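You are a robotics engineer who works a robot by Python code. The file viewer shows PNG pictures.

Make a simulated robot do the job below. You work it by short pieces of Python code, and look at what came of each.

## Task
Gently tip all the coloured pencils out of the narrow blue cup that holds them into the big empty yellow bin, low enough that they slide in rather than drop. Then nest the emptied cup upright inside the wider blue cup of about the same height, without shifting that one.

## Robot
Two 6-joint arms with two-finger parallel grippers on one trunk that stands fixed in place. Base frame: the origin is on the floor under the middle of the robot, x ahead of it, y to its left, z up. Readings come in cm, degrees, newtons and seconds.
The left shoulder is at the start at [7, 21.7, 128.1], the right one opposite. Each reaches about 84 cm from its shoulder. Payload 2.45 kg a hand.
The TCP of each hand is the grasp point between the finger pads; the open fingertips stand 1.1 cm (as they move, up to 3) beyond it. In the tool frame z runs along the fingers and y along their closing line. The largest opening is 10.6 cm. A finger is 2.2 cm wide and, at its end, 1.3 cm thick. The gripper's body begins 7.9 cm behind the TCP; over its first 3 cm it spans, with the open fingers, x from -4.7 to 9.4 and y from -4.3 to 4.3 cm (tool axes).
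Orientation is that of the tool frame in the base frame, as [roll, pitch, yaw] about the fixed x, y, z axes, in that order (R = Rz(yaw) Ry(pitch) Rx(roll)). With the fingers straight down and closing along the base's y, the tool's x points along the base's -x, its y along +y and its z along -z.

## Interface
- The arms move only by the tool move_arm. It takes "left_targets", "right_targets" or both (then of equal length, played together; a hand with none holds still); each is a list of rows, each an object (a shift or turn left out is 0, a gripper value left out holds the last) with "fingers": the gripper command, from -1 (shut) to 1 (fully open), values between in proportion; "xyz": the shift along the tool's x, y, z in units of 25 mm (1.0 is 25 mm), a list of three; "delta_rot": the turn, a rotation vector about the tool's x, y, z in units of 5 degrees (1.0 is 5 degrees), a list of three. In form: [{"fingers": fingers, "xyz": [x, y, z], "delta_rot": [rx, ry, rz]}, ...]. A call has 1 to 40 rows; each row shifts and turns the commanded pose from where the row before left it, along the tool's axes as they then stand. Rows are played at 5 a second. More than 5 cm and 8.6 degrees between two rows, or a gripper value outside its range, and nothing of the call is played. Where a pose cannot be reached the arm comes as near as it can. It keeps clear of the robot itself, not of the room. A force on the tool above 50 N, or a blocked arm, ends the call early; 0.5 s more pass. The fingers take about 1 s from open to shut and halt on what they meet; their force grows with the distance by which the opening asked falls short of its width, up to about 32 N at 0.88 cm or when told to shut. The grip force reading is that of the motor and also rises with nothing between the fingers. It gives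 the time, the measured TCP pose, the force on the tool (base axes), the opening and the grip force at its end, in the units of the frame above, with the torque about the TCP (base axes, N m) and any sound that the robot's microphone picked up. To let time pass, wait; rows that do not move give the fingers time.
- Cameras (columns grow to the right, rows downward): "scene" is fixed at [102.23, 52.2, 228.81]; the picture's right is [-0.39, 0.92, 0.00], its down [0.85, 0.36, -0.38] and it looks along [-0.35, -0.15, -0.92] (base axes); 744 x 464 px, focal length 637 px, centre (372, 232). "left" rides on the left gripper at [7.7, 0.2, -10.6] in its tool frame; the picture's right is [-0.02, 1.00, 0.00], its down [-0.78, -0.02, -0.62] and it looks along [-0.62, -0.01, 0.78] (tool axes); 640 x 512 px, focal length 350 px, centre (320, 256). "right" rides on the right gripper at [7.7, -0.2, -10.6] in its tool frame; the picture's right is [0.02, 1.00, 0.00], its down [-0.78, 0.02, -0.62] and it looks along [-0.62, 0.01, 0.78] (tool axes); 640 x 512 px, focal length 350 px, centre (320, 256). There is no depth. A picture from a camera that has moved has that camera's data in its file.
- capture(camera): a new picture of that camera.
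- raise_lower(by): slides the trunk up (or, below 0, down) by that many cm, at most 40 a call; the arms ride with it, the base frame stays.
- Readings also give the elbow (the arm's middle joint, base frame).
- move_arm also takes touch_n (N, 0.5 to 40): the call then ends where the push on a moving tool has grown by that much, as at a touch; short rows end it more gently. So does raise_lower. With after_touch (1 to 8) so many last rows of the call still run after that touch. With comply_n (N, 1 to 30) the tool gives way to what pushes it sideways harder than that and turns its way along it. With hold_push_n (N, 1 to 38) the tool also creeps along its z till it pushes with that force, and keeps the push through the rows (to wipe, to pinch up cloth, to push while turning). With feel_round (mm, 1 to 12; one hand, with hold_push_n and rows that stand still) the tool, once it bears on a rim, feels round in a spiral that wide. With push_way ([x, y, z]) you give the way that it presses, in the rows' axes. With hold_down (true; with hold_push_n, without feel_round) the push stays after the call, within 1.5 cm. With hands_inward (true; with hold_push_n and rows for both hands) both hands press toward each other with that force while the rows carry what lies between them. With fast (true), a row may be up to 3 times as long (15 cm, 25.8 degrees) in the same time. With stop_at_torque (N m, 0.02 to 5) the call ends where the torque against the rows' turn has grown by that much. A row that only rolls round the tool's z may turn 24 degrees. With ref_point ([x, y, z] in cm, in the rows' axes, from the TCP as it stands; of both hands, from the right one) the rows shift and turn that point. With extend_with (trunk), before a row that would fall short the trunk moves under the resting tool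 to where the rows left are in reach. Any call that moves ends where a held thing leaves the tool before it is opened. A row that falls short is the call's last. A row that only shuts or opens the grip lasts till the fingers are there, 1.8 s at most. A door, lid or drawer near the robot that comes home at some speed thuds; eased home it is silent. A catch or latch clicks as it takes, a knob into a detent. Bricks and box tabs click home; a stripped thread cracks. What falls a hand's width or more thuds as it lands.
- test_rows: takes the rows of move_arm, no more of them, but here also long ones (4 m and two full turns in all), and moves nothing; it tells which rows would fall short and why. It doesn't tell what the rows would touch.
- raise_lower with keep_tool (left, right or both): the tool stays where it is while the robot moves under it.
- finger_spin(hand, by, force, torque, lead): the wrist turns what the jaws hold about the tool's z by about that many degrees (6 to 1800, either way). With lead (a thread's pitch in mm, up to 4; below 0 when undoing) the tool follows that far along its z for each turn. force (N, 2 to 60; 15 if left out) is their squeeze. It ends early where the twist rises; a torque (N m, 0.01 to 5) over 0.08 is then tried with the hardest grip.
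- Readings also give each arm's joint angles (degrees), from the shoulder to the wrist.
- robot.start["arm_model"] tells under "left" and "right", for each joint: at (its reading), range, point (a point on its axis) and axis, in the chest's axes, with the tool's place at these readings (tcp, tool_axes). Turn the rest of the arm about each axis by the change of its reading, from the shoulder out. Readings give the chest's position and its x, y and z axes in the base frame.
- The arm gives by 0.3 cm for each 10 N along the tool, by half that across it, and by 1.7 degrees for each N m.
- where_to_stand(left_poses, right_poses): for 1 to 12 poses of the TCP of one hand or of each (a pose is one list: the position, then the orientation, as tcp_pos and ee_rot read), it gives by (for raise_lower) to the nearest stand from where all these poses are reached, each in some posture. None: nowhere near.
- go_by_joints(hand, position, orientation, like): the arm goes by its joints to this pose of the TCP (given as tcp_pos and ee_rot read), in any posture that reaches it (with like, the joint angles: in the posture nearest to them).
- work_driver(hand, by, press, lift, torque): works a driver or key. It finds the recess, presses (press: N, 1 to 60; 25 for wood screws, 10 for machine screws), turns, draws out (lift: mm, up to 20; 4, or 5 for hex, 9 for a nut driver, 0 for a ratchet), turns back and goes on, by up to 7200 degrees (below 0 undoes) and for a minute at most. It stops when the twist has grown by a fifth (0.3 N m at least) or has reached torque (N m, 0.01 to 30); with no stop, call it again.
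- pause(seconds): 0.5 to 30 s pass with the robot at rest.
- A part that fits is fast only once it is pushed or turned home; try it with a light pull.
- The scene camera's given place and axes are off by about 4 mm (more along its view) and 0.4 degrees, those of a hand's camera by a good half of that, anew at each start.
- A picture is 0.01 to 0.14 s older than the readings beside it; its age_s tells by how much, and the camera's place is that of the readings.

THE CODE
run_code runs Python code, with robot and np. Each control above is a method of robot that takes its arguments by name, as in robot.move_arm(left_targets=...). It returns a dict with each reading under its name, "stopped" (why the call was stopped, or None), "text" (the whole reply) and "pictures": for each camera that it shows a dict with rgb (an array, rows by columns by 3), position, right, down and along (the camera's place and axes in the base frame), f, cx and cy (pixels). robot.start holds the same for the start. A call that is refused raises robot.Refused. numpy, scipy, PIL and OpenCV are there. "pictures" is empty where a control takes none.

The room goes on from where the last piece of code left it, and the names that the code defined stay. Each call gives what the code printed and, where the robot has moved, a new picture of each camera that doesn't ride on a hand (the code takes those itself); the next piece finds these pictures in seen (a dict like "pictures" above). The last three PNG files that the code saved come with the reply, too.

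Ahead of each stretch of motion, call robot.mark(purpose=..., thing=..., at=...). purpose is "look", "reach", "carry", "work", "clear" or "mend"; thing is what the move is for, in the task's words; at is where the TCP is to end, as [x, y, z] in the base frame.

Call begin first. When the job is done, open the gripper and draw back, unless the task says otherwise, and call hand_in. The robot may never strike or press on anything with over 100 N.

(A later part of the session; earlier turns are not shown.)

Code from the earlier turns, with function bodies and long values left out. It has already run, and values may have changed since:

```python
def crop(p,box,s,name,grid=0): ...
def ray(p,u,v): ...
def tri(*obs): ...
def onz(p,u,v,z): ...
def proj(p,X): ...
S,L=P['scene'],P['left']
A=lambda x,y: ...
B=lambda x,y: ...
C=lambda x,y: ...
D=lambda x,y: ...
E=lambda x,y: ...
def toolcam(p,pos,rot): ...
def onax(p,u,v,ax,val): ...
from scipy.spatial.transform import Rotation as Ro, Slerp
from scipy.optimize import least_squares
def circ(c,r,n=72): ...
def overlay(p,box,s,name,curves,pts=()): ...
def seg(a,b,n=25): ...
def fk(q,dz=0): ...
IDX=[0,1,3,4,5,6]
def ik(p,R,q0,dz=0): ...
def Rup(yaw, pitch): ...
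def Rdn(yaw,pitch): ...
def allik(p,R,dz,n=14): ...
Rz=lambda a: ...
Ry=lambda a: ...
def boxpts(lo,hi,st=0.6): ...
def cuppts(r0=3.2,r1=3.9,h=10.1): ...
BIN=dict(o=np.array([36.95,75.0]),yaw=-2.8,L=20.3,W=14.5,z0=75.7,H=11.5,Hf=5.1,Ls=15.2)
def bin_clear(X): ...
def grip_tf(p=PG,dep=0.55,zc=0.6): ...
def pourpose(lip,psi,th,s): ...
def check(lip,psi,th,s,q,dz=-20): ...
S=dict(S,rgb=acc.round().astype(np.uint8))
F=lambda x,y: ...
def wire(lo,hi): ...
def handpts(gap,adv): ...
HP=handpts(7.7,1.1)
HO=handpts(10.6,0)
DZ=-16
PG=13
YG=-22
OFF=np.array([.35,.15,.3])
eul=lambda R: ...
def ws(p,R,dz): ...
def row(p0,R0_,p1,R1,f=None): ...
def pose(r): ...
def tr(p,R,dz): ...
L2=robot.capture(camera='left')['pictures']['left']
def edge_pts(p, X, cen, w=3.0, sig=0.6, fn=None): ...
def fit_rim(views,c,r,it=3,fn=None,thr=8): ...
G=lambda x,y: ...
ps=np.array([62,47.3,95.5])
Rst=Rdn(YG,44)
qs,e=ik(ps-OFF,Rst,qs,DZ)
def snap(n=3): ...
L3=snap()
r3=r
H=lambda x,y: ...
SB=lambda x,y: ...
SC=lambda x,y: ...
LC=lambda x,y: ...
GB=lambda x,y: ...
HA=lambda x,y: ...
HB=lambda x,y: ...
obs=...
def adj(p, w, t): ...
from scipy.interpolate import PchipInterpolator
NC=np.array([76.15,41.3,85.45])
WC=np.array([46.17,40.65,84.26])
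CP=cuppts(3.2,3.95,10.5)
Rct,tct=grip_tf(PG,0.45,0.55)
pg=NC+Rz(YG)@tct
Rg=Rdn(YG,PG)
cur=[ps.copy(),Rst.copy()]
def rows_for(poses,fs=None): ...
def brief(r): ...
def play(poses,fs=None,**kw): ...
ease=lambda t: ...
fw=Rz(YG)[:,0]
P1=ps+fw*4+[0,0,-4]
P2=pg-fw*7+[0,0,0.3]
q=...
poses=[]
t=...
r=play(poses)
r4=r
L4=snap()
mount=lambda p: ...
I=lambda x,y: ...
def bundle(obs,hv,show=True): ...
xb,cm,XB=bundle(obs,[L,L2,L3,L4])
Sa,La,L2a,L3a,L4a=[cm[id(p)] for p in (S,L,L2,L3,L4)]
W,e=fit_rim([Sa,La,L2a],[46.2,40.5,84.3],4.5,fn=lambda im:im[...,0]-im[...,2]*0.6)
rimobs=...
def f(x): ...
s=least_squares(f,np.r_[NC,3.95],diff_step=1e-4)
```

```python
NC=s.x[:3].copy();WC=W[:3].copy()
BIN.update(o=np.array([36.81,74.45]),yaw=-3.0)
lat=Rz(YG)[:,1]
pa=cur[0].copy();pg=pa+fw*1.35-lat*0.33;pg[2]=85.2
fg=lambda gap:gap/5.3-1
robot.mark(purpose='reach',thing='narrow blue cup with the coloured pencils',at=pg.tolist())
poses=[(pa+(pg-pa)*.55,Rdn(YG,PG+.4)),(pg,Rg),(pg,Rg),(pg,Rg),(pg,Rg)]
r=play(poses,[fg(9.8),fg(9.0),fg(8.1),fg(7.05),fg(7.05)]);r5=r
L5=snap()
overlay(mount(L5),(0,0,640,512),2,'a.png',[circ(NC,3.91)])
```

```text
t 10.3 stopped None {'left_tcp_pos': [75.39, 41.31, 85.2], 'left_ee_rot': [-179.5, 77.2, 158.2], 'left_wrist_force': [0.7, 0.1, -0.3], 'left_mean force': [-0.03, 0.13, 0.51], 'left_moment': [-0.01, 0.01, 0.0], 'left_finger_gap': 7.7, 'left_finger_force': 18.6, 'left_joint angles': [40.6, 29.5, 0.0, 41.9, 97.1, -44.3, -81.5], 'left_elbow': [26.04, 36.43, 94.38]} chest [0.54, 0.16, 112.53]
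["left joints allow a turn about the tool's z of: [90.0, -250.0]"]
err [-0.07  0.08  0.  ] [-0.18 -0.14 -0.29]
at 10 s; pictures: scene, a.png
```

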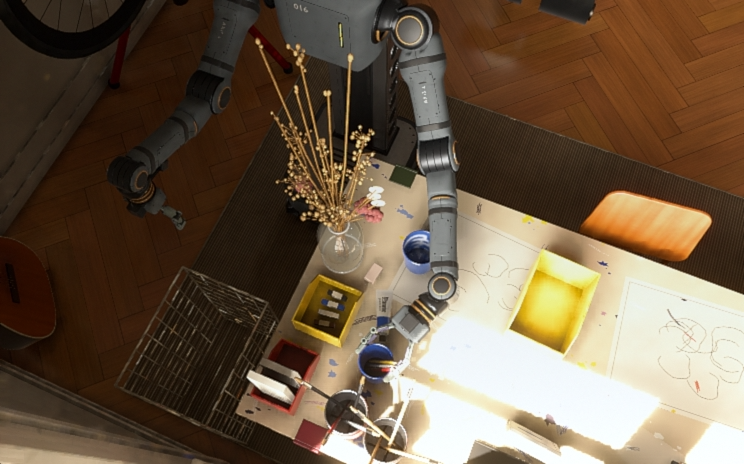

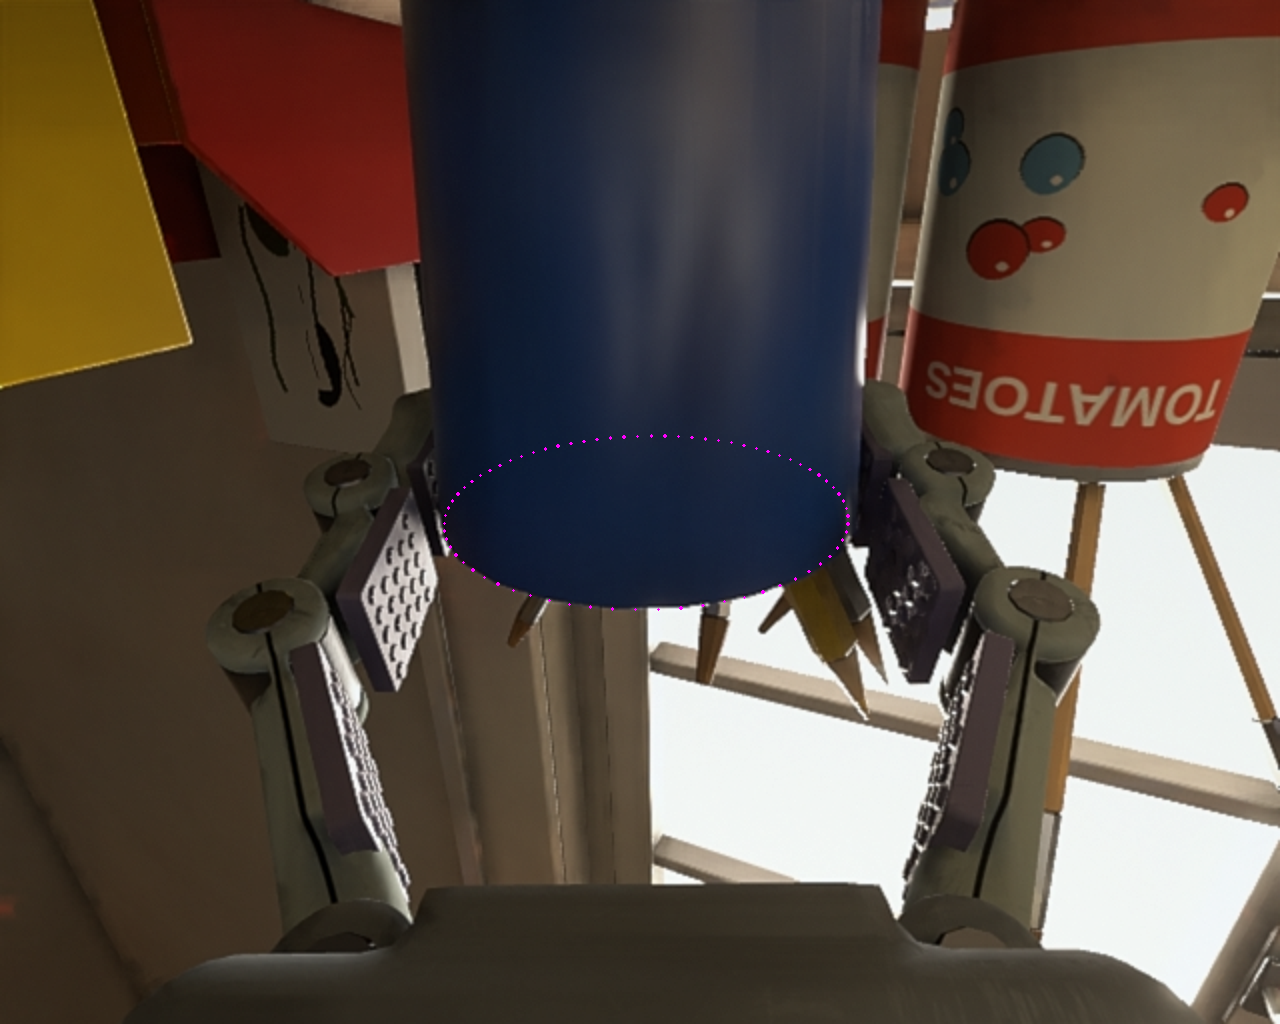

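```python
LT=dict(position=np.array([7.7,.2,-10.6]),right=np.array([-.0215,.9998,0]),down=np.array([-.7826,-.0168,-.6223]),along=np.array([-.6222,-.0134,.7828]),f=350.3,cx=320.,cy=256.)
tc=[toolcam(p,rr['left_tcp_pos'],rr['left_ee_rot']) for p,rr in [(L,robot.start),(L3,r3),(L4,r4),(L5,r5)]]
print([t['position'] for t in tc],[t['along'] for t in tc])
LTa=mount(LT)
for xy in [(207,632),(1099,620),(304,490),(995,478),(395,398),(903,390),(410,391),(880,381)]: print(xy,onax(LTa,xy[0]/2,xy[1]/2,0,1.05))
# cup in the hand
Rct=Rdn(0,PG);tct=Rz(YG).T@(np.array([75.43,41.25,85.2])-NC);tct[1]=0;print(tct)
def cuppose(c,psi,th,s):
    Rc=Rz(psi)@Ry(th)@Rz(s);return np.array(c)+Rc@tct,Rc@Rct
def lip2c(lip,psi,th): return np.array(lip,float)-3.9*(Rz(psi)@Ry(th))[:,0]
def path(keys,vmax=3.0,wmax=7.5,n=None,ramp=3):
    K=np.array([np.r_[k[0],k[1:]] for k in keys],float)
    Ps=[cuppose(k[:3],*k[3:]) for k in K]
    dist=lambda a,b:max(np.linalg.norm(a[0]-b[0])/vmax,np.degrees(Ro.from_matrix(a[1].T@b[1]).magnitude())/wmax)
    u=np.r_[0,np.cumsum([dist(a,b) for a,b in zip(Ps,Ps[1:])])]
    f=PchipInterpolator(u,K);uu=np.linspace(0,u[-1],400);Pd=[cuppose(k[:3],*k[3:]) for k in f(uu)]
    sl=np.r_[0,np.cumsum([dist(a,b) for a,b in zip(Pd,Pd[1:])])]
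    n=n or int(np.ceil(sl[-1]))+ramp
    w=np.minimum(1,np.minimum(np.arange(1,n+1),np.arange(n,0,-1))/(ramp+1))
    ks=f(np.interp(np.cumsum(w)/w.sum()*sl[-1],sl,uu))
    return [cuppose(k[:3],*k[3:]) for k in ks],ks
def audit(poses,q,dz=DZ,ks=None):
    for i,(p,R) in enumerate(poses):
        q,e=ik(p-OFF,R,q,dz);Rc=R@Rct.T;c=p-Rc@tct
        X=np.vstack([HP@R.T+p,CP@Rc.T+c]);cl=bin_clear(X)
        d=np.hypot(np.maximum(np.linalg.norm(X[:,:2]-WC[:2],axis=1)-4.53,0),np.maximum(X[:,2]-WC[2],0)).min()
        print(i,p.round(1),'' if ks is None else ks[i][3:].round(0),q[IDX].round(0),'e%.1f'%e,np.round(list(cl.values()),1),'wide %.1f'%d)
    return q
keys=[(NC,120,0,YG-120),([74.9,41.8,90.5],120,0,-21-120),([68.5,52,95],120,0,-120),([60.5,64.5,96],132,20,-97),([53.5,72.2,93.8],155,58,-64),(lip2c([49.5,74.5,86.5],174,85),174,85,-34)]
poses,ks=path(keys)
qe=audit(poses,r['left_joint angles'],ks=ks)
print(robot.test_rows(left_targets=rows_for(poses))['text'])
```

```text
[array([  7.56,   0.34, -10.53]), array([  7.81,   0.26, -10.5 ]), array([  7.76,   0.28, -10.59]), array([  7.84,   0.24, -10.55])] [array([-0.62, -0.02,  0.78]), array([-0.62, -0.02,  0.78]), array([-0.62, -0.01,  0.78]), array([-0.62, -0.01,  0.78])]
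(207, 632) [ 1.05 -5.9  -4.4 ]
(1099, 620) [ 1.05  5.82 -4.41]
(304, 490) [ 1.05 -5.81 -1.24]
(995, 478) [ 1.05  5.73 -1.23]
(395, 398) [ 1.05 -5.13  1.87]
(903, 390) [1.05 5.09 1.81]
(410, 391) [ 1.05 -4.9   2.16]
(880, 381) [1.05 4.74 2.2 ]
[-0.52  0.   -0.3 ]
0 [75.4 41.3 85.9] [ 120.    0. -142.] [ 40.  30.  44.  95. -44. -79.] e0.0 [ 9.  20.1 14.5  0.4] wide 5.9
1 [75.1 41.4 87.4] [ 120.    0. -142.] [ 39.  31.  48.  93. -44. -74.] e0.0 [ 9.4 20.  15.4  1.9] wide 6.9
2 [74.7 41.8 89.6] [ 120.    0. -141.] [ 37.  33.  54.  91. -44. -68.] e0.0 [10.3 19.9 16.6  4. ] wide 8.5
3 [73.4 43.3 91.7] [ 120.    0. -138.] [ 33.  36.  62.  88. -41. -59.] e0.0 [11.3 19.  16.3  6.1] wide 8.4
4 [71.9 45.6 92.9] [ 120.    0. -134.] [ 28.  41.  69.  85. -37. -49.] e0.0 [11.6 17.9 15.4  7.4] wide 7.7
5 [70.4 48.  93.8] [ 120.    0. -128.] [ 24.  45.  74.  80. -32. -39.] e0.0 [10.5 17.1 14.8  8.3] wide 7.5
6 [68.9 50.5 94.4] [ 120.    0. -123.] [ 19.  49.  78.  74. -27. -27.] e0.0 [ 9.6 16.6 13.9  8.9] wide 7.5
7 [67.3 53.  94.8] [ 120.    0. -118.] [ 15.  54.  81.  66. -23. -13.] e0.0 [ 8.2 16.1 12.7  9.3] wide 7.8
8 [65.7 55.5 95.1] [ 121.    2. -114.] [ 10.  59.  83.  52. -19.   8.] e0.0 [ 7.2 15.5 12.   9.5] wide 8.1
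9 [64.2 58.  95.3] [ 124.    6. -109.] [  5.  63.  85.  30. -17.  39.] e0.0 [ 6.4 14.9 10.   9.5] wide 8.3
10 [62.8 60.2 95.5] [ 126.   10. -106.] [  1.  67.  87.  10. -18.  68.] e0.0 [ 5.9 14.3  8.4  9.6] wide 8.5
11 [61.6 62.1 95.6] [ 129.   14. -102.] [ -2.  69.  88.  -1. -23.  87.] e0.0 [ 5.7 14.   7.2  9.6] wide 8.7
12 [60.5 63.7 95.7] [131.  19. -98.] [ -3.  70.  89.  -5. -28.  98.] e0.0 [ 5.3 13.8  6.3  9.7] wide 9.0
13 [59.5 64.9 95.7] [134.  23. -94.] [ -3.  70.  90.  -6. -35. 103.] e0.0 [ 5.  13.6  5.7  9.7] wide 9.4
14 [58.6 66.1 95.6] [136.  27. -91.] [ -1.  69.  90.  -5. -40. 106.] e0.0 [ 4.7 13.7  5.3  9.7] wide 10.0
15 [57.7 67.1 95.5] [139.  31. -87.] [  1.  68.  90.  -4. -46. 108.] e0.0 [ 4.6 13.4  5.   9.7] wide 10.4
16 [57.  68.1 95.3] [141.  36. -83.] [  3.  66.  89.  -3. -51. 110.] e0.0 [ 4.3 12.9  4.8  9.7] wide 10.6
17 [56.2 69.  95. ] [144.  40. -80.] [  6.  64.  88.  -2. -55. 112.] e0.0 [ 3.9 12.3  4.8  9.7] wide 11.1
18 [55.5 69.7 94.7] [147.  45. -76.] [  9.  62.  86.  -1. -60. 115.] e0.0 [ 3.5 11.8  4.9  9.8] wide 11.8
19 [54.9 70.4 94.4] [149.  49. -72.] [ 13.  60.  84.  -0. -64. 117.] e0.0 [ 3.1 11.4  5.   9.9] wide 12.9
20 [54.3 71.1 94.1] [152.  54. -68.] [ 16.  59.  82.   1. -67. 119.] e0.0 [ 2.8 11.2  5.2 10. ] wide 14.1
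21 [53.7 71.6 93.8] [155.  58. -64.] [ 19.  58.  80.   3. -71. 122.] e0.0 [ 2.6 11.1  5.3 10.2] wide 15.6
22 [53.1 72.1 93.5] [158.  62. -60.] [ 22.  57.  78.   5. -74. 125.] e0.0 [ 2.4 11.   5.4 10.3] wide 17.2
23 [52.5 72.6 93.1] [161.  66. -55.] [ 25.  57.  75.   7. -76. 128.] e0.0 [ 2.2 10.8  5.4 10.5] wide 18.9
24 [51.9 73.  92.7] [163.  70. -51.] [ 28.  57.  72.  10. -78. 131.] e0.0 [ 2.1 10.7  5.4 10.6] wide 20.4
25 [51.4 73.4 92.2] [166.  75. -46.] [ 30.  57.  69.  14. -80. 134.] e0.0 [ 1.9 10.6  5.3 10.7] wide 21.4
26 [50.9 73.8 91.7] [169.  79. -41.] [ 32.  58.  66.  18. -81. 137.] e0.0 [ 1.9 10.6  5.2 10.8] wide 21.9
27 [50.5 74.  91.2] [172.  82. -38.] [ 33.  59.  64.  22. -81. 140.] e0.0 [ 1.8 10.5  5.1 10.9] wide 22.2
28 [50.3 74.1 90.9] [173.  84. -35.] [ 33.  59.  63.  24. -81. 141.] e0.0 [ 1.8 10.5  5.  10.7] wide 22.3
29 [50.1 74.1 90.8] [174.  85. -34.] [ 33.  60.  62.  26. -81. 142.] e0.0 [ 1.8 10.5  5.  10.6] wide 22.4
every row is in reach
at 10 s; pictures: scene
```

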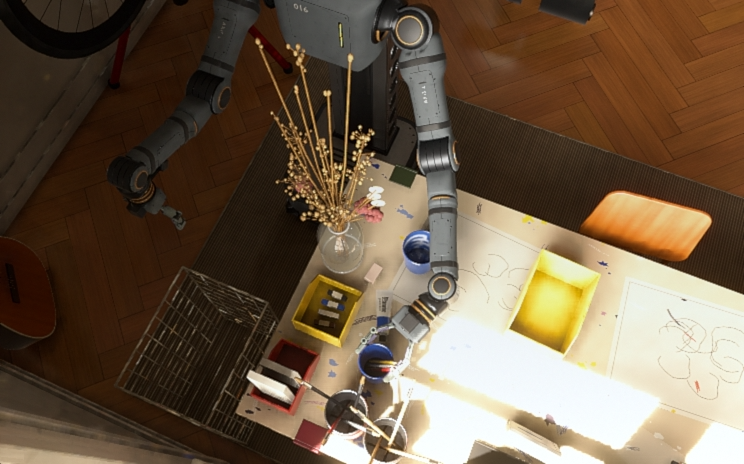

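```python
def path(keys,q,dz=DZ,vmax=3.0,wmax=7.5,jmax=16,ramp=3):
    K=np.array([np.r_[k[0],k[1:]] for k in keys],float)
    Ps=[cuppose(k[:3],*k[3:]) for k in K]
    dist=lambda a,b:max(np.linalg.norm(a[0]-b[0])/vmax,np.degrees(Ro.from_matrix(a[1].T@b[1]).magnitude())/wmax)
    u=np.r_[0,np.cumsum([dist(a,b) for a,b in zip(Ps,Ps[1:])])]
    f=PchipInterpolator(u,K);uu=np.linspace(0,u[-1],70);Pd=[cuppose(k[:3],*k[3:]) for k in f(uu)]
    Q=[]
    for p,R in Pd: q,e=ik(p-OFF,R,q,dz);Q.append(q)
    sl=np.r_[0,np.cumsum([max(dist(a,b),np.abs(qa-qb).max()/jmax) for a,b,qa,qb in zip(Pd,Pd[1:],Q,Q[1:])])]
    n=int(np.ceil(sl[-1]))+ramp
    w=np.minimum(1,np.minimum(np.arange(1,n+1),np.arange(n,0,-1))/(ramp+1))
    ks=f(np.interp(np.cumsum(w)/w.sum()*sl[-1],sl,uu))
    return [cuppose(k[:3],*k[3:]) for k in ks],ks
k1=([71.5,46.5,94.3],120,0,-132)
poses,ks=path([(NC,120,0,YG-120),([74.9,41.8,90.5],120,0,-141),k1],r['left_joint angles'])
robot.mark(purpose='carry',thing='narrow blue cup with the coloured pencils, to the big yellow bin',at=[50.1,74.1,90.8])
r=play(poses)
L6=snap()
def cupcurves(p,R):
    Rc=R@Rct.T;c=p-Rc@tct
    return [circ([0,0,0],3.91)@Rc.T+c,circ([0,0,-7],3.45)@Rc.T+c]
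overlay(mount(L6),(0,0,640,512),2,'a.png',cupcurves(*pose(r)))
```

```text
t 12.4 stopped None {'left_tcp_pos': [70.91, 46.56, 94.03], 'left_ee_rot': [179.0, 77.0, 166.9], 'left_wrist_force': [-1.0, -0.5, -1.0], 'left_moment': [0.03, 0.04, 0.0], 'left_finger_gap': 7.7, 'left_finger_force': 18.5, 'left_joint angles': [25.8, 43.5, 0.0, 72.1, 84.4, -34.9, -45.4], 'left_elbow': [18.84, 42.51, 94.01]} chest [0.51, 0.2, 112.53]
["left joints allow a turn about the tool's z of: [120.0, -210.0]"]
err [-0.09 -0.05  0.03] [ 0.22 -0.05 -0.13]
at 12 s; pictures: scene, a.png
```

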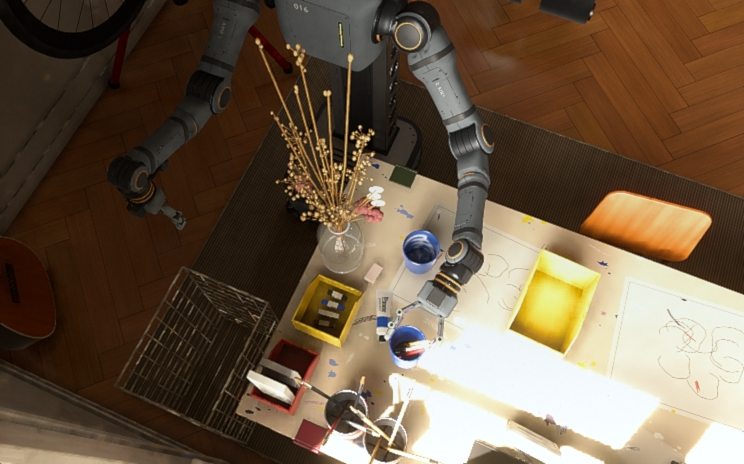

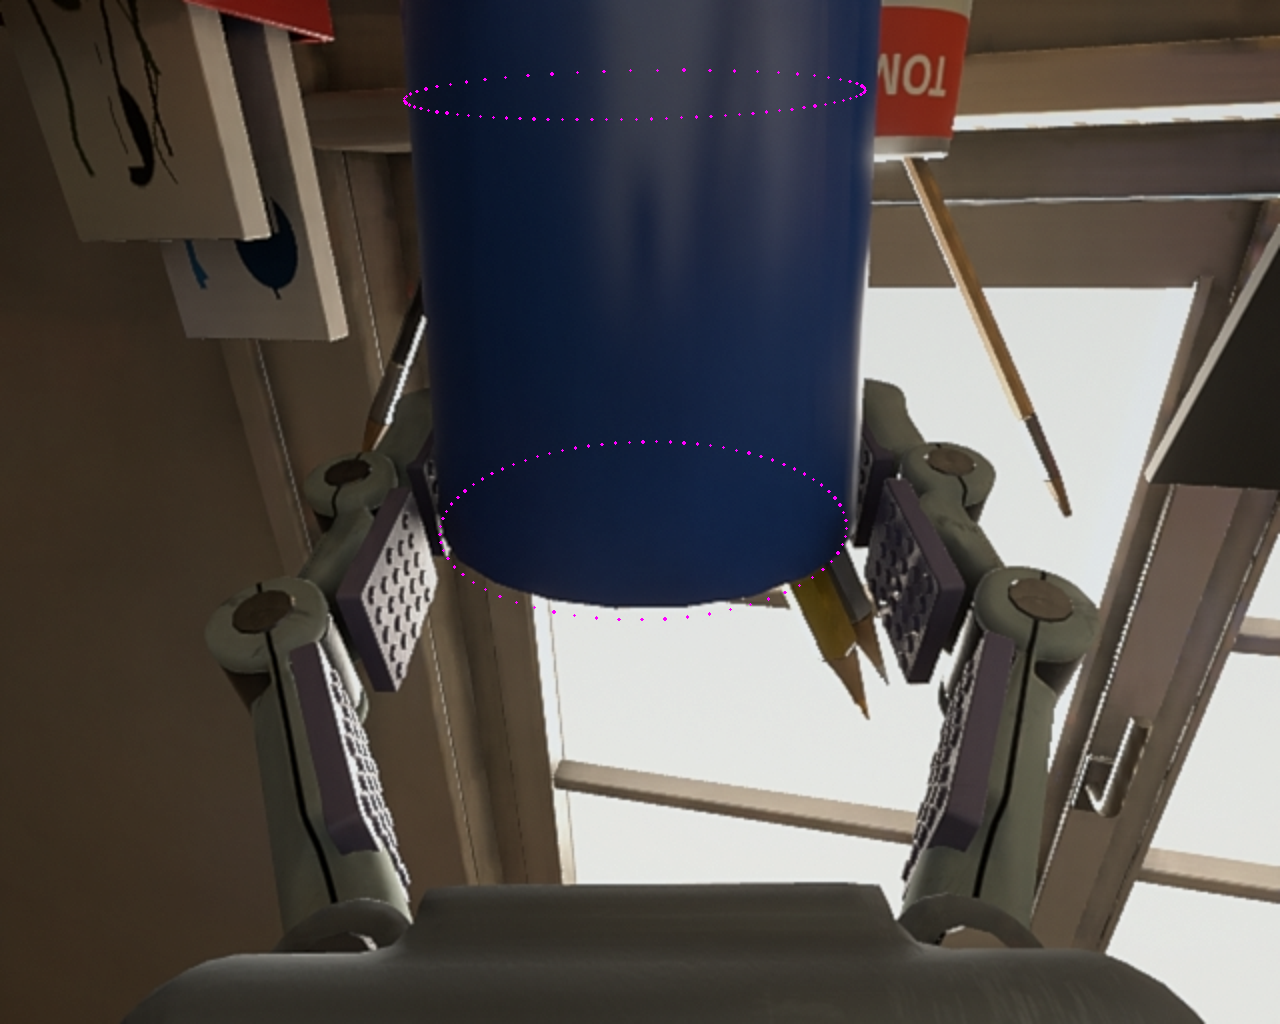

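```python
k5=(lip2c([49.8,74.5,86.8],172,82),172,82,-37)
keys=[k1,([67.5,54,95.8],120,0,-116),([60.5,64.5,96.2],132,18,-97),([53.5,72.2,94],155,57,-64),k5]
poses,ks=path(keys,r['left_joint angles']);print(len(poses))
t=robot.test_rows(left_targets=rows_for(poses))['text'];print(t)
assert 'every row' in t
r=play(poses,[fg(6.74)]*len(poses));r7=r
L7=snap()
def bincurves():
    b=BIN;w=b['W']/2
    T=lambda X:np.array(X)@Rz(b['yaw']).T+np.r_[b['o'],b['z0']]
    loop=[[0,-w,b['H']],[b['Ls'],-w,b['H']],[b['L'],-w,b['Hf']],[b['L'],w,b['Hf']],[b['Ls'],w,b['H']],[0,w,b['H']],[0,-w,b['H']]]
    fl=[[.3,.3-w,.3],[b['L']-.3,.3-w,.3],[b['L']-.3,w-.3,.3],[.3,w-.3,.3],[.3,.3-w,.3]]
    return [T(seg(a,c)) for l in (loop,fl) for a,c in zip(l,l[1:])]
overlay(mount(L7),(0,0,640,512),2,'a.png',cupcurves(*pose(r))+bincurves())
```

```text
28
every row is in reach
t 18.3 stopped None {'left_tcp_pos': [50.72, 74.15, 90.92], 'left_ee_rot': [-143.3, -2.0, -15.8], 'left_wrist_force': [-0.3, -0.4, -0.6], 'left_moment': [-0.02, 0.05, 0.0], 'left_finger_gap': 7.7, 'left_finger_force': 31.5, 'left_joint angles': [34.2, 57.7, 0.0, 62.6, 20.7, -81.1, 138.9], 'left_elbow': [18.53, 46.68, 100.63]} chest [0.36, 0.22, 112.62]
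["left joints allow a turn about the tool's z of: [310.0, -30.0]"]
err [ 0.08  0.08 -0.11] [ 0.19  0.39 -0.01]
at 18 s; pictures: scene, a.png
```

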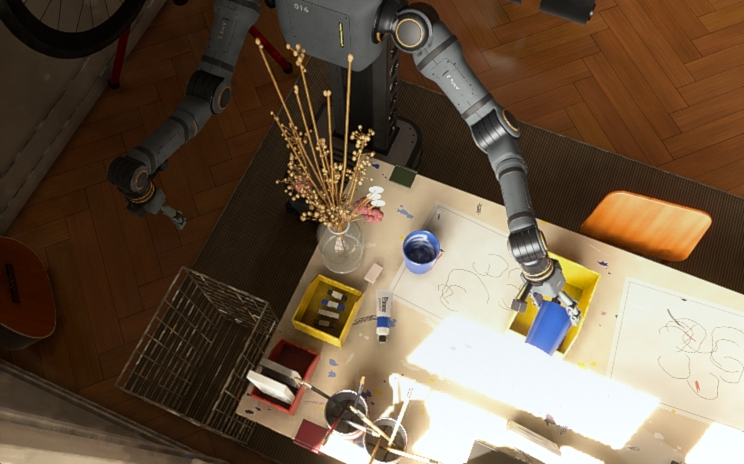

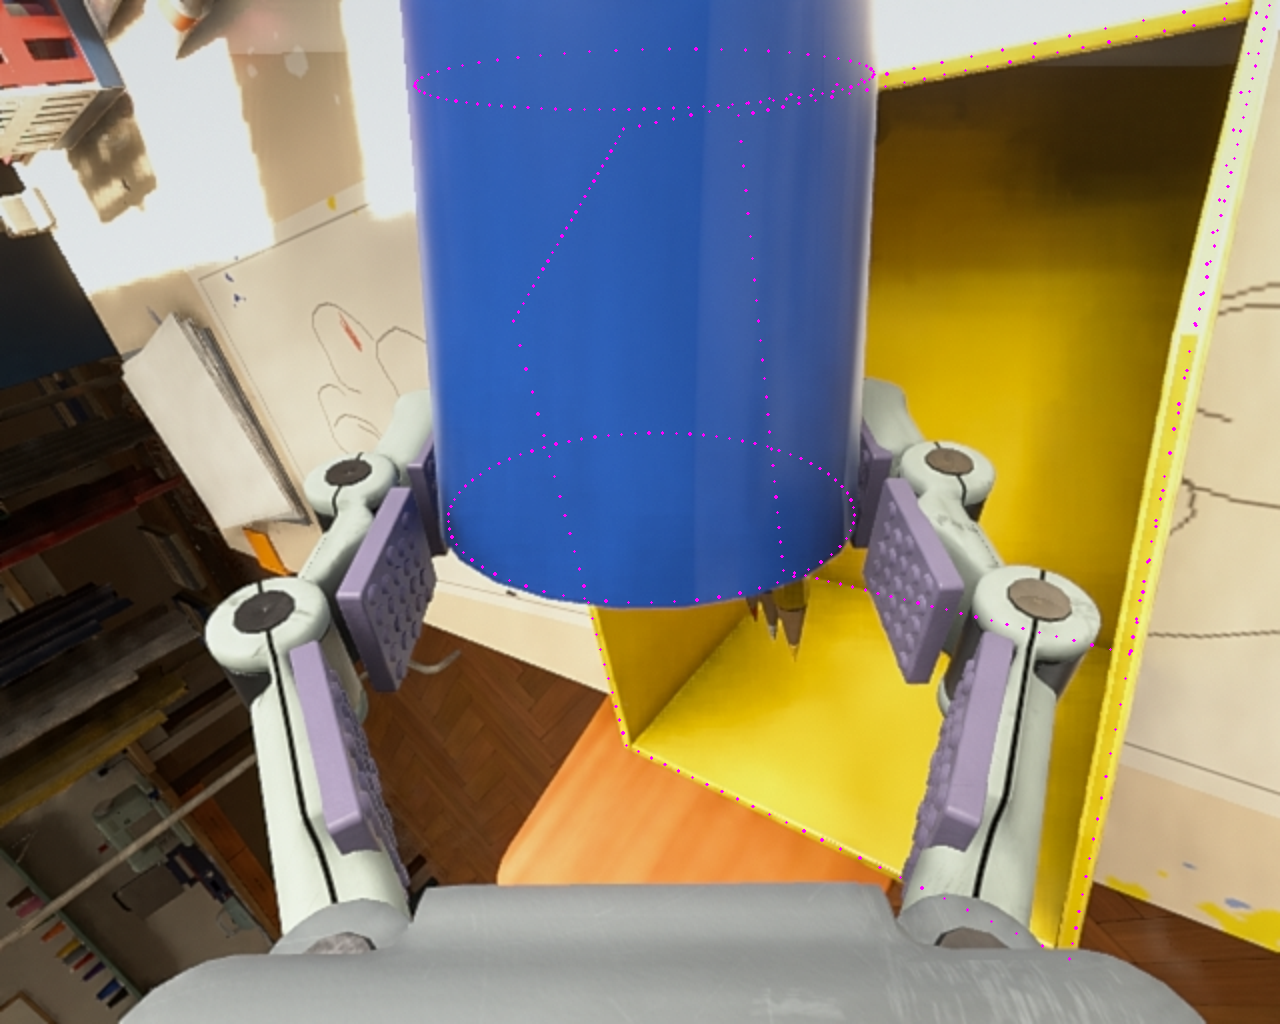

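```python
def cy(x): return 74.42-0.0524*(x-36.81)
def K(x,z,th,s,dy=0,psi=177): return (lip2c([x,cy(x)+dy,z],psi,th),psi,th,s)
q7=np.array(r['left_joint angles'])
keys=[k5,K(48,85.0,91,-21,0.6),K(46.8,82.3,97,-10,0.5),K(46.5,80.3,101,-5,0.3),K(47,80.1,110,-1,0.05),K(49.3,80.3,120,0),K(53.3,80.3,122,0)]
poses,ks=path(keys,q7,vmax=1.0,wmax=3.5,ramp=2)
audit(poses,q7,ks=ks)
print(robot.test_rows(left_targets=rows_for(poses))['text'])
crop(L7,(340,260,440,350),10,'a.png',10)
```

```text
0 [50.5 74.1 91. ] [172.  82. -36.] [ 34.  58.  62.  22. -81. 139.] e0.0 [ 1.8 10.6  4.9 10.8] wide 22.3
1 [50.3 74.1 90.9] [173.  83. -34.] [ 35.  59.  61.  24. -82. 140.] e0.0 [ 1.8 10.5  5.  10.8] wide 22.4
2 [49.9 74.1 90.8] [174.  85. -32.] [ 35.  60.  61.  27. -82. 141.] e0.0 [ 1.8 10.3  4.9 10.7] wide 22.6
3 [49.4 74.2 90.5] [176.  87. -29.] [ 34.  61.  60.  30. -82. 142.] e0.0 [ 1.7 10.1  4.8 10.6] wide 22.7
4 [49.  74.2 90.1] [176.  88. -26.] [ 34.  62.  59.  34. -82. 143.] e0.0 [ 1.6  9.8  4.7 10.4] wide 22.9
5 [48.6 74.2 89.7] [177.  90. -23.] [ 33.  63.  58.  39. -81. 144.] e0.0 [ 1.5  9.4  4.5 10. ] wide 23.0
6 [48.1 74.2 89.3] [177.  91. -20.] [ 32.  65.  56.  44. -80. 144.] e0.0 [1.4 8.9 4.3 9.5] wide 23.2
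7 [47.7 74.3 88.7] [177.  93. -17.] [ 30.  66.  55.  49. -79. 143.] e0.0 [1.  8.4 4.  8.9] wide 23.2
8 [47.2 74.3 88. ] [177.  94. -14.] [ 29.  67.  53.  54. -78. 141.] e0.0 [0.9 7.5 3.5 8.2] wide 23.3
9 [46.8 74.3 87.2] [177.  96. -12.] [ 28.  68.  51.  59. -77. 140.] e0.0 [0.9 6.5 3.  7.4] wide 23.3
10 [46.4 74.3 86.3] [177.  98.  -9.] [ 27.  68.  48.  64. -76. 138.] e0.0 [0.4 5.4 2.5 6.5] wide 23.2
11 [46.1 74.3 85.4] [177.  99.  -7.] [ 26.  69.  46.  67. -75. 136.] e0.0 [0.5 4.4 1.9 5.6] wide 23.1
12 [45.9 74.2 84.7] [177. 101.  -5.] [ 25.  69.  45.  72. -73. 134.] e0.0 [0.5 3.4 1.6 4.9] wide 23.1
13 [45.9 74.1 84.5] [177. 104.  -3.] [ 22.  70.  44.  78. -71. 132.] e0.0 [0.6 2.9 1.9 4.7] wide 23.0
14 [45.8 74.  84.4] [177. 107.  -2.] [ 19.  71.  44.  86. -68. 130.] e0.0 [0.7 2.3 2.3 4.7] wide 23.0
15 [45.8 74.  84.3] [177. 111.  -1.] [ 13.  73.  45.  94. -65. 128.] e0.0 [0.7 1.8 2.7 4.7] wide 22.9
16 [46.  73.9 84.3] [177. 114.  -0.] [  9.  74.  45. 102. -61. 125.] e0.0 [0.7 1.3 3.1 4.8] wide 22.9
17 [46.5 73.9 84.3] [177. 117.  -0.] [  8.  74.  45. 107. -59. 122.] e0.0 [0.7 0.7 3.2 4.8] wide 22.9
18 [47.4 73.9 84.3] [177. 120.   0.] [ 10.  73.  43. 107. -58. 120.] e0.0 [0.7 0.3 3.1 4.9] wide 22.8
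19 [48.3 73.8 84.2] [177. 121.   0.] [ 15.  70.  41. 103. -59. 120.] e0.0 [0.7 0.8 2.6 4.9] wide 22.8
20 [49.3 73.8 84.2] [177. 122.   0.] [ 20.  68.  38.  99. -60. 119.] e0.0 [0.7 1.4 2.1 4.9] wide 22.8
21 [50.3 73.7 84.2] [177. 122.   0.] [ 26.  66.  35.  94. -62. 118.] e0.0 [0.7 2.  1.5 4.9] wide 22.8
22 [50.9 73.7 84.2] [177. 122.   0.] [ 30.  64.  33.  90. -63. 117.] e0.0 [0.7 2.4 1.2 4.9] wide 22.9
23 [51.2 73.7 84.2] [177. 122.   0.] [ 32.  64.  32.  88. -63. 117.] e0.0 [0.7 2.6 1.  4.9] wide 22.9
every row is in reach
at 18 s; pictures: scene, a.png
```

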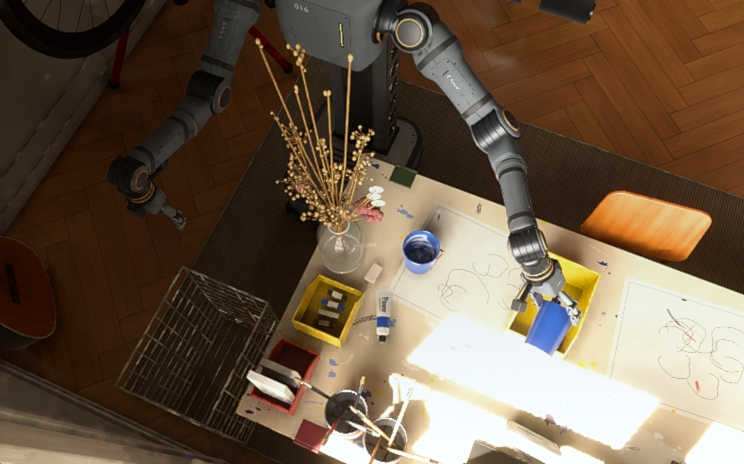

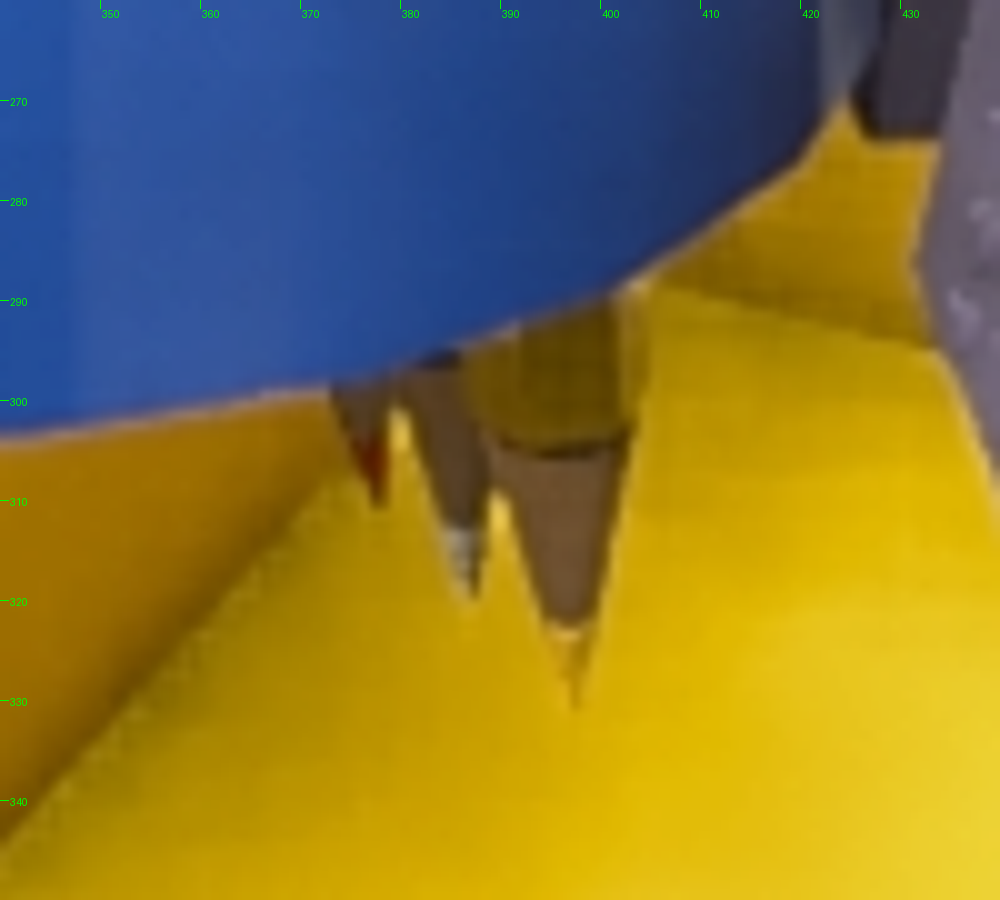

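```python
k8=K(46.6,80.1,105,-2,0.1)
keys=[k5,K(47.8,85.3,91,-19,0.55),K(46.8,82.5,97,-8.5,0.4),K(46.5,80.5,101,-4.5,0.25),k8]
poses,ks=path(keys,q7,vmax=0.9,wmax=4.5,ramp=2)
t=robot.test_rows(left_targets=rows_for(poses))['text'];print(len(poses),t);assert 'every row' in t
robot.mark(purpose='work',thing='tip the coloured pencils out of the narrow blue cup into the big yellow bin',at=poses[-1][0].tolist())
r=play(poses,touch_n=6);r8=r
L8=snap()
overlay(mount(L8),(0,0,640,512),2,'a.png',cupcurves(*pose(r))+bincurves())
```

```text
14 every row is in reach
t 22.8 stopped None {'left_tcp_pos': [45.87, 74.21, 84.4], 'left_ee_rot': [-177.8, -27.9, -3.6], 'left_wrist_force': [-0.3, -0.3, -0.6], 'left_moment': [0.05, 0.06, 0.01], 'left_finger_gap': 7.7, 'left_finger_force': 31.9, 'left_joint angles': [23.2, 69.9, 0.0, 42.7, 79.2, -71.4, 130.3], 'left_elbow': [13.86, 49.66, 103.91]} chest [0.33, 0.23, 112.62]
["left joints allow a turn about the tool's z of: [300.0, -40.0]"]
err [ 0.13  0.18 -0.04] [ 0.02  0.09 -0.08]
at 23 s; pictures: scene, a.png
```

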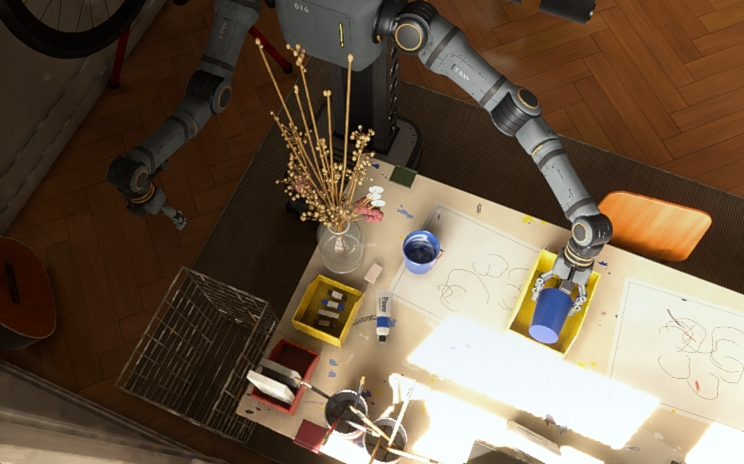

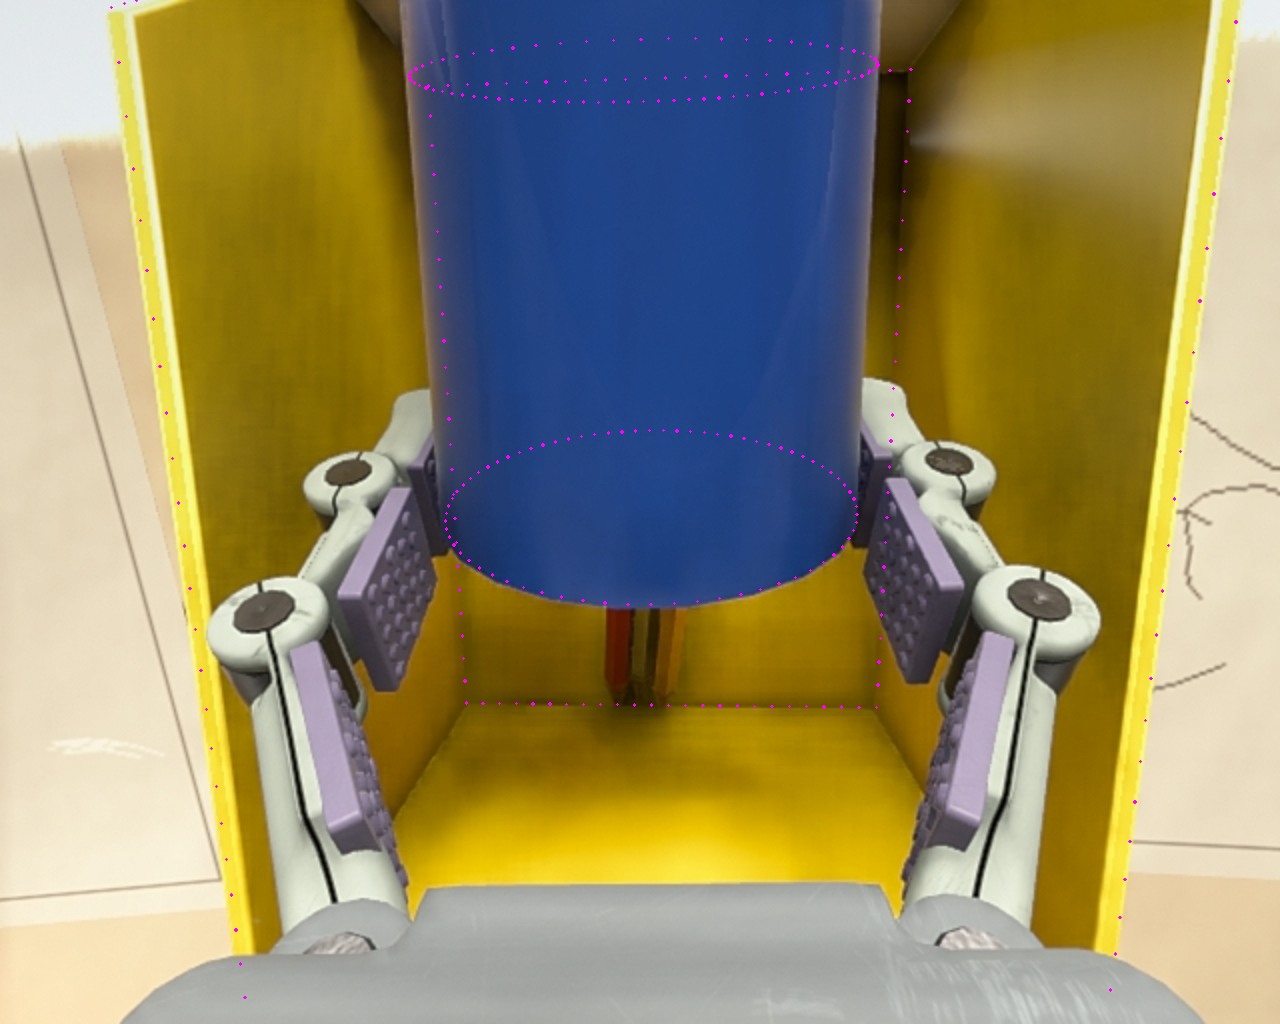

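```python
q8=np.array(r['left_joint angles'])
k9=K(53.9,80.9,124,0,-0.15)
keys=[k8,K(48.8,79.6,113,-1,-0.1),K(51,79.3,120,0,-0.15),K(52.3,79.4,123,0,-0.15),k9]
poses,ks=path(keys,q8,vmax=0.6,wmax=2.5,ramp=2)
audit(poses,q8,ks=ks)
t=robot.test_rows(left_targets=rows_for(poses))['text'];print(len(poses),t);assert 'every row' in t
mc=min(min(bin_clear(np.vstack([HP@R.T+p,CP@(R@Rct.T).T+p-R@Rct.T@tct])).values()) for p,R in poses);print(mc);assert mc>0.45
robot.mark(purpose='work',thing='tip the coloured pencils out of the narrow blue cup into the big yellow bin',at=poses[-1][0].tolist())
r=play(poses,touch_n=6);r9=r
L9=snap()
overlay(mount(L9),(0,0,640,512),2,'a.png',cupcurves(*pose(r))+bincurves())
```

```text
0 [45.9 74.  84.4] [177. 106.  -2.] [ 21.  70.  43.  81. -70. 130.] e0.0 [0.7 2.5 2.  4.6] wide 22.9
1 [46.2 73.9 84.2] [177. 107.  -2.] [ 20.  70.  43.  84. -69. 130.] e0.0 [0.6 2.2 2.  4.5] wide 22.9
2 [46.7 73.8 84. ] [177. 110.  -1.] [ 19.  70.  43.  87. -67. 128.] e0.0 [0.6 1.6 2.  4.4] wide 22.8
3 [47.2 73.8 83.8] [177. 112.  -1.] [ 18.  70.  42.  90. -65. 127.] e0.0 [0.5 1.1 1.9 4.2] wide 22.7
4 [47.7 73.7 83.6] [177. 115.  -1.] [ 19.  70.  41.  93. -63. 125.] e0.0 [0.5 1.  1.8 4.1] wide 22.7
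5 [48.3 73.7 83.4] [177. 117.  -0.] [ 19.  69.  40.  94. -62. 122.] e0.0 [0.6 0.9 1.6 4. ] wide 22.7
6 [48.8 73.6 83.3] [177. 119.  -0.] [ 21.  68.  38.  96. -61. 120.] e0.0 [0.6 0.9 1.4 3.9] wide 22.7
7 [49.4 73.6 83.3] [177. 121.   0.] [ 22.  67.  37.  97. -60. 118.] e0.0 [0.6 0.9 1.2 3.9] wide 22.7
8 [50.  73.6 83.3] [177. 123.   0.] [ 23.  66.  36.  97. -60. 116.] e0.0 [0.6 1.  1.  4. ] wide 22.7
9 [50.6 73.5 83.4] [177. 123.   0.] [ 26.  65.  34.  95. -60. 116.] e0.0 [0.6 1.3 0.7 4.1] wide 22.7
10 [51.  73.5 83.7] [177. 124.   0.] [ 28.  64.  33.  94. -61. 116.] e0.0 [0.6 1.8 0.8 4.5] wide 22.7
11 [51.4 73.5 84.2] [177. 124.   0.] [ 29.  64.  33.  93. -61. 116.] e0.0 [0.6 2.4 1.  5. ] wide 22.7
12 [51.6 73.5 84.5] [177. 124.   0.] [ 30.  64.  33.  92. -61. 116.] e0.0 [0.6 2.7 1.1 5.3] wide 22.7
13 [51.7 73.5 84.7] [177. 124.   0.] [ 31.  64.  33.  92. -62. 116.] e0.0 [0.6 2.9 1.2 5.5] wide 22.8
14 every row is in reach
0.5281954404063298
t 27.6 stopped None {'left_tcp_pos': [51.68, 73.44, 84.95], 'left_ee_rot': [179.8, -46.9, -3.0], 'left_wrist_force': [-0.3, 0.3, -0.5], 'left_moment': [0.0, 0.03, 0.02], 'left_finger_gap': 7.7, 'left_finger_force': 31.8, 'left_joint angles': [29.8, 64.4, 0.0, 33.9, 92.4, -61.4, 116.9], 'left_elbow': [15.6, 48.56, 102.23]} chest [0.34, 0.23, 112.62]
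["left joints allow a turn about the tool's z of: [290.0, -50.0]"]
err [ 0.   -0.05  0.22] [-0.13  0.11 -0.15]
at 28 s; pictures: scene, a.png
```

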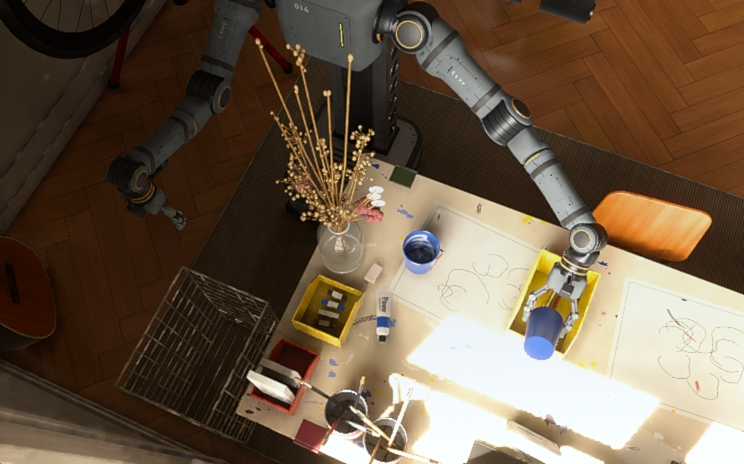

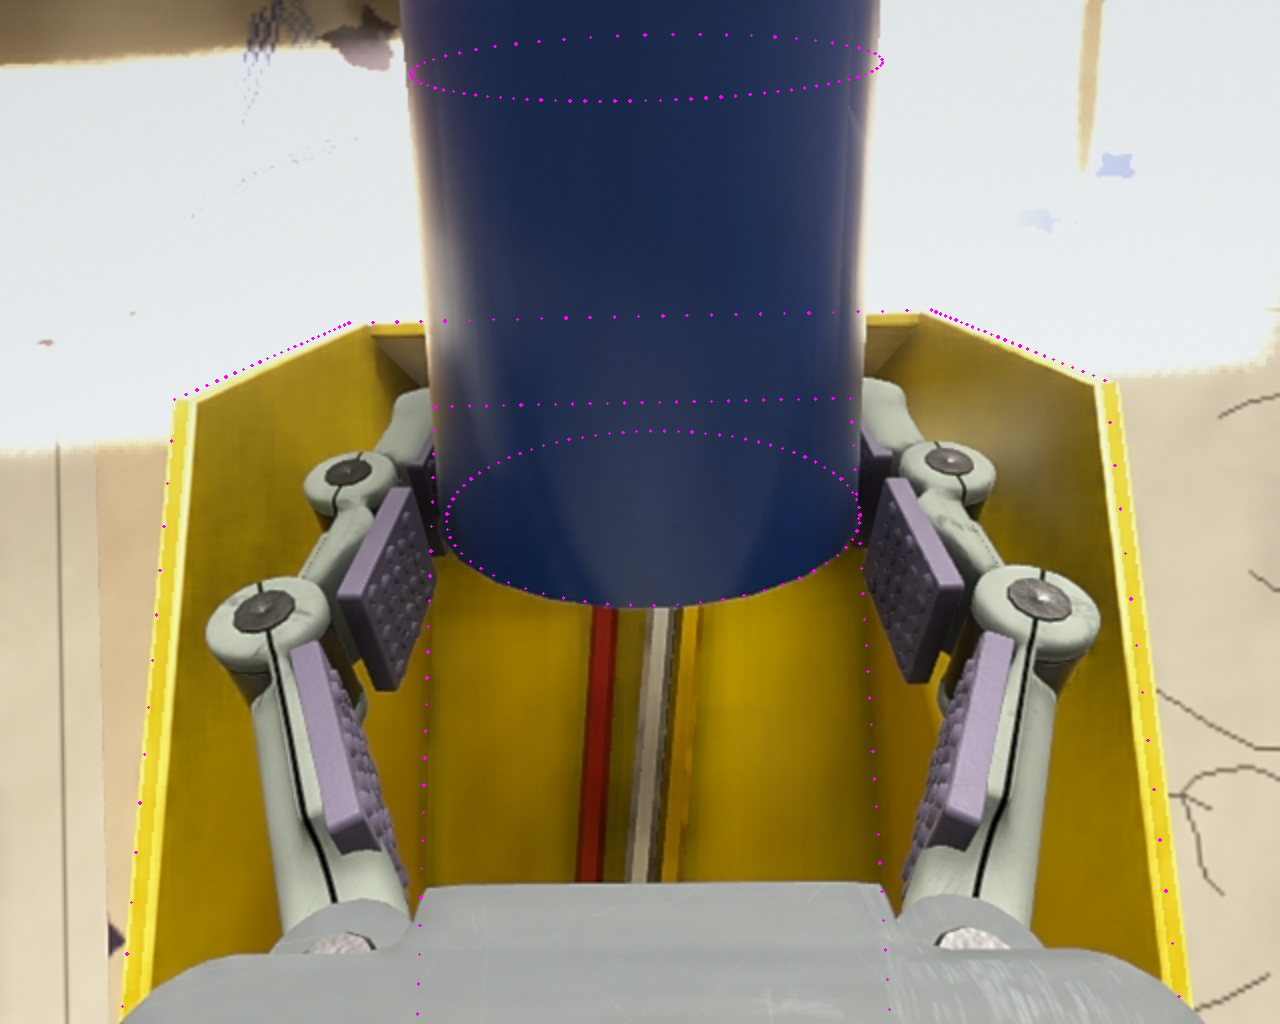

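```python
q9=np.array(r['left_joint angles'])
for dz in (4,8,12):
  for yaw in (20,10,0,-40,-50,-60,-70):
    o=[]
    q=[-40,50,0,100,-80,-30,130] if yaw>-20 else [-15,50,0,70,140,-55,-110]
    for z in (96.5,85.8):
        p,R=cuppose([WC[0],WC[1],z],0,0,yaw)
        q,e=ik(p-OFF,R,q,dz);o+= [q[IDX].round(0),'e%.1f'%e]
    print(dz,yaw,*o,fk(q,dz)[2][3].round(0))
crop(L9,(260,280,380,450),6,'a.png',20)
crop(seen['scene'],(490,225,620,375),7,'b.png',20)
```

```text
4 20 [-36.  38. 116. -57. -35.  97.] e0.0 [-27.  21.  93. -95. -23. 123.] e0.0 [ -3.  32. 106.]
4 10 [-41.  50. 114. -65. -31. 115.] e0.0 [ -28.   27.   91. -117.  -18.  148.] e0.0 [ -3.  35. 107.]
4 0 [-45.  62. 111. -82. -28. 139.] e0.0 [ -30.   33.   90. -139.  -16.  172.] e0.9 [ -3.  38. 109.]
4 -40 [ -26.   61.   81.  164.  -49. -118.] e0.7 [  -9.   40.   56.  142.  -62. -121.] e0.0 [  6.  41. 109.]
4 -50 [ -18.   58.   74.  152.  -62. -112.] e0.0 [   3.   39.   42.  130.  -78. -121.] e0.0 [ 11.  40. 109.]
4 -60 [  -4.   52.   63.  137.  -79. -109.] e0.0 [  26.   37.   11.  111.  -95. -132.] e0.3 [ 20.  39. 112.]
4 -70 [  10.   47.   49.  124.  -96. -110.] e0.0 [  30.   37.   11.  103.  -99. -132.] e2.0 [ 21.  40. 113.]
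8 20 [-33.  30. 108. -68. -28. 102.] e0.0 [ -22.   18.   82. -115.  -23.  140.] e0.0 [ -1.  31. 109.]
8 10 [-36.  39. 106. -79. -22. 119.] e0.0 [ -23.   23.   80. -139.  -20.  167.] e0.0 [ -1.  33. 110.]
8 0 [ -38.   47.  103. -104.  -18.  149.] e0.0 [ -26.   26.   83. -146.  -16.  172.] e2.2 [ -2.  35. 111.]
8 -40 [ -21.   53.   75.  155.  -52. -118.] e0.0 [   2.   35.   39.  136.  -70. -127.] e0.0 [ 11.  39. 112.]
8 -50 [ -11.   49.   65.  142.  -68. -113.] e0.0 [  21.   34.   11.  120.  -87. -134.] e0.4 [ 19.  38. 114.]
8 -60 [   2.   46.   52.  130.  -84. -113.] e0.0 [  24.   35.   11.  112.  -90. -134.] e2.1 [ 20.  39. 115.]
8 -70 [  19.   42.   33.  114. -100. -118.] e0.0 [  27.   36.   11.  103.  -94. -135.] e3.8 [ 21.  39. 116.]
12 20 [-29.  24.  99. -83. -24. 113.] e0.0 [ -17.   15.   69. -132.  -27.  155.] e0.0 [  1.  29. 112.]
12 10 [ -32.   31.   97. -100.  -18.  134.] e0.0 [ -18.   19.   70. -149.  -24.  172.] e0.7 [  1.  31. 112.]
12 0 [ -32.   38.   94. -134.  -16.  171.] e0.0 [ -21.   21.   74. -151.  -19.  172.] e3.3 [ -0.  32. 113.]
12 -40 [ -14.   45.   65.  146.  -58. -118.] e0.0 [  17.   31.   11.  129.  -78. -138.] e0.9 [ 17.  37. 117.]
12 -50 [  -3.   43.   53.  135.  -74. -117.] e0.0 [  20.   32.   11.  120.  -82. -136.] e2.5 [ 18.  38. 117.]
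12 -60 [  12.   40.   35.  122.  -90. -120.] e0.0 [  22.   33.   11.  112.  -85. -136.] e4.1 [ 19.  38. 118.]
12 -70 [  31.   38.   11.  103. -102. -131.] e0.8 [  25.   34.   11.  103.  -89. -137.] e5.7 [ 20.  38. 119.]
at 28 s; pictures: a.png, b.png
```

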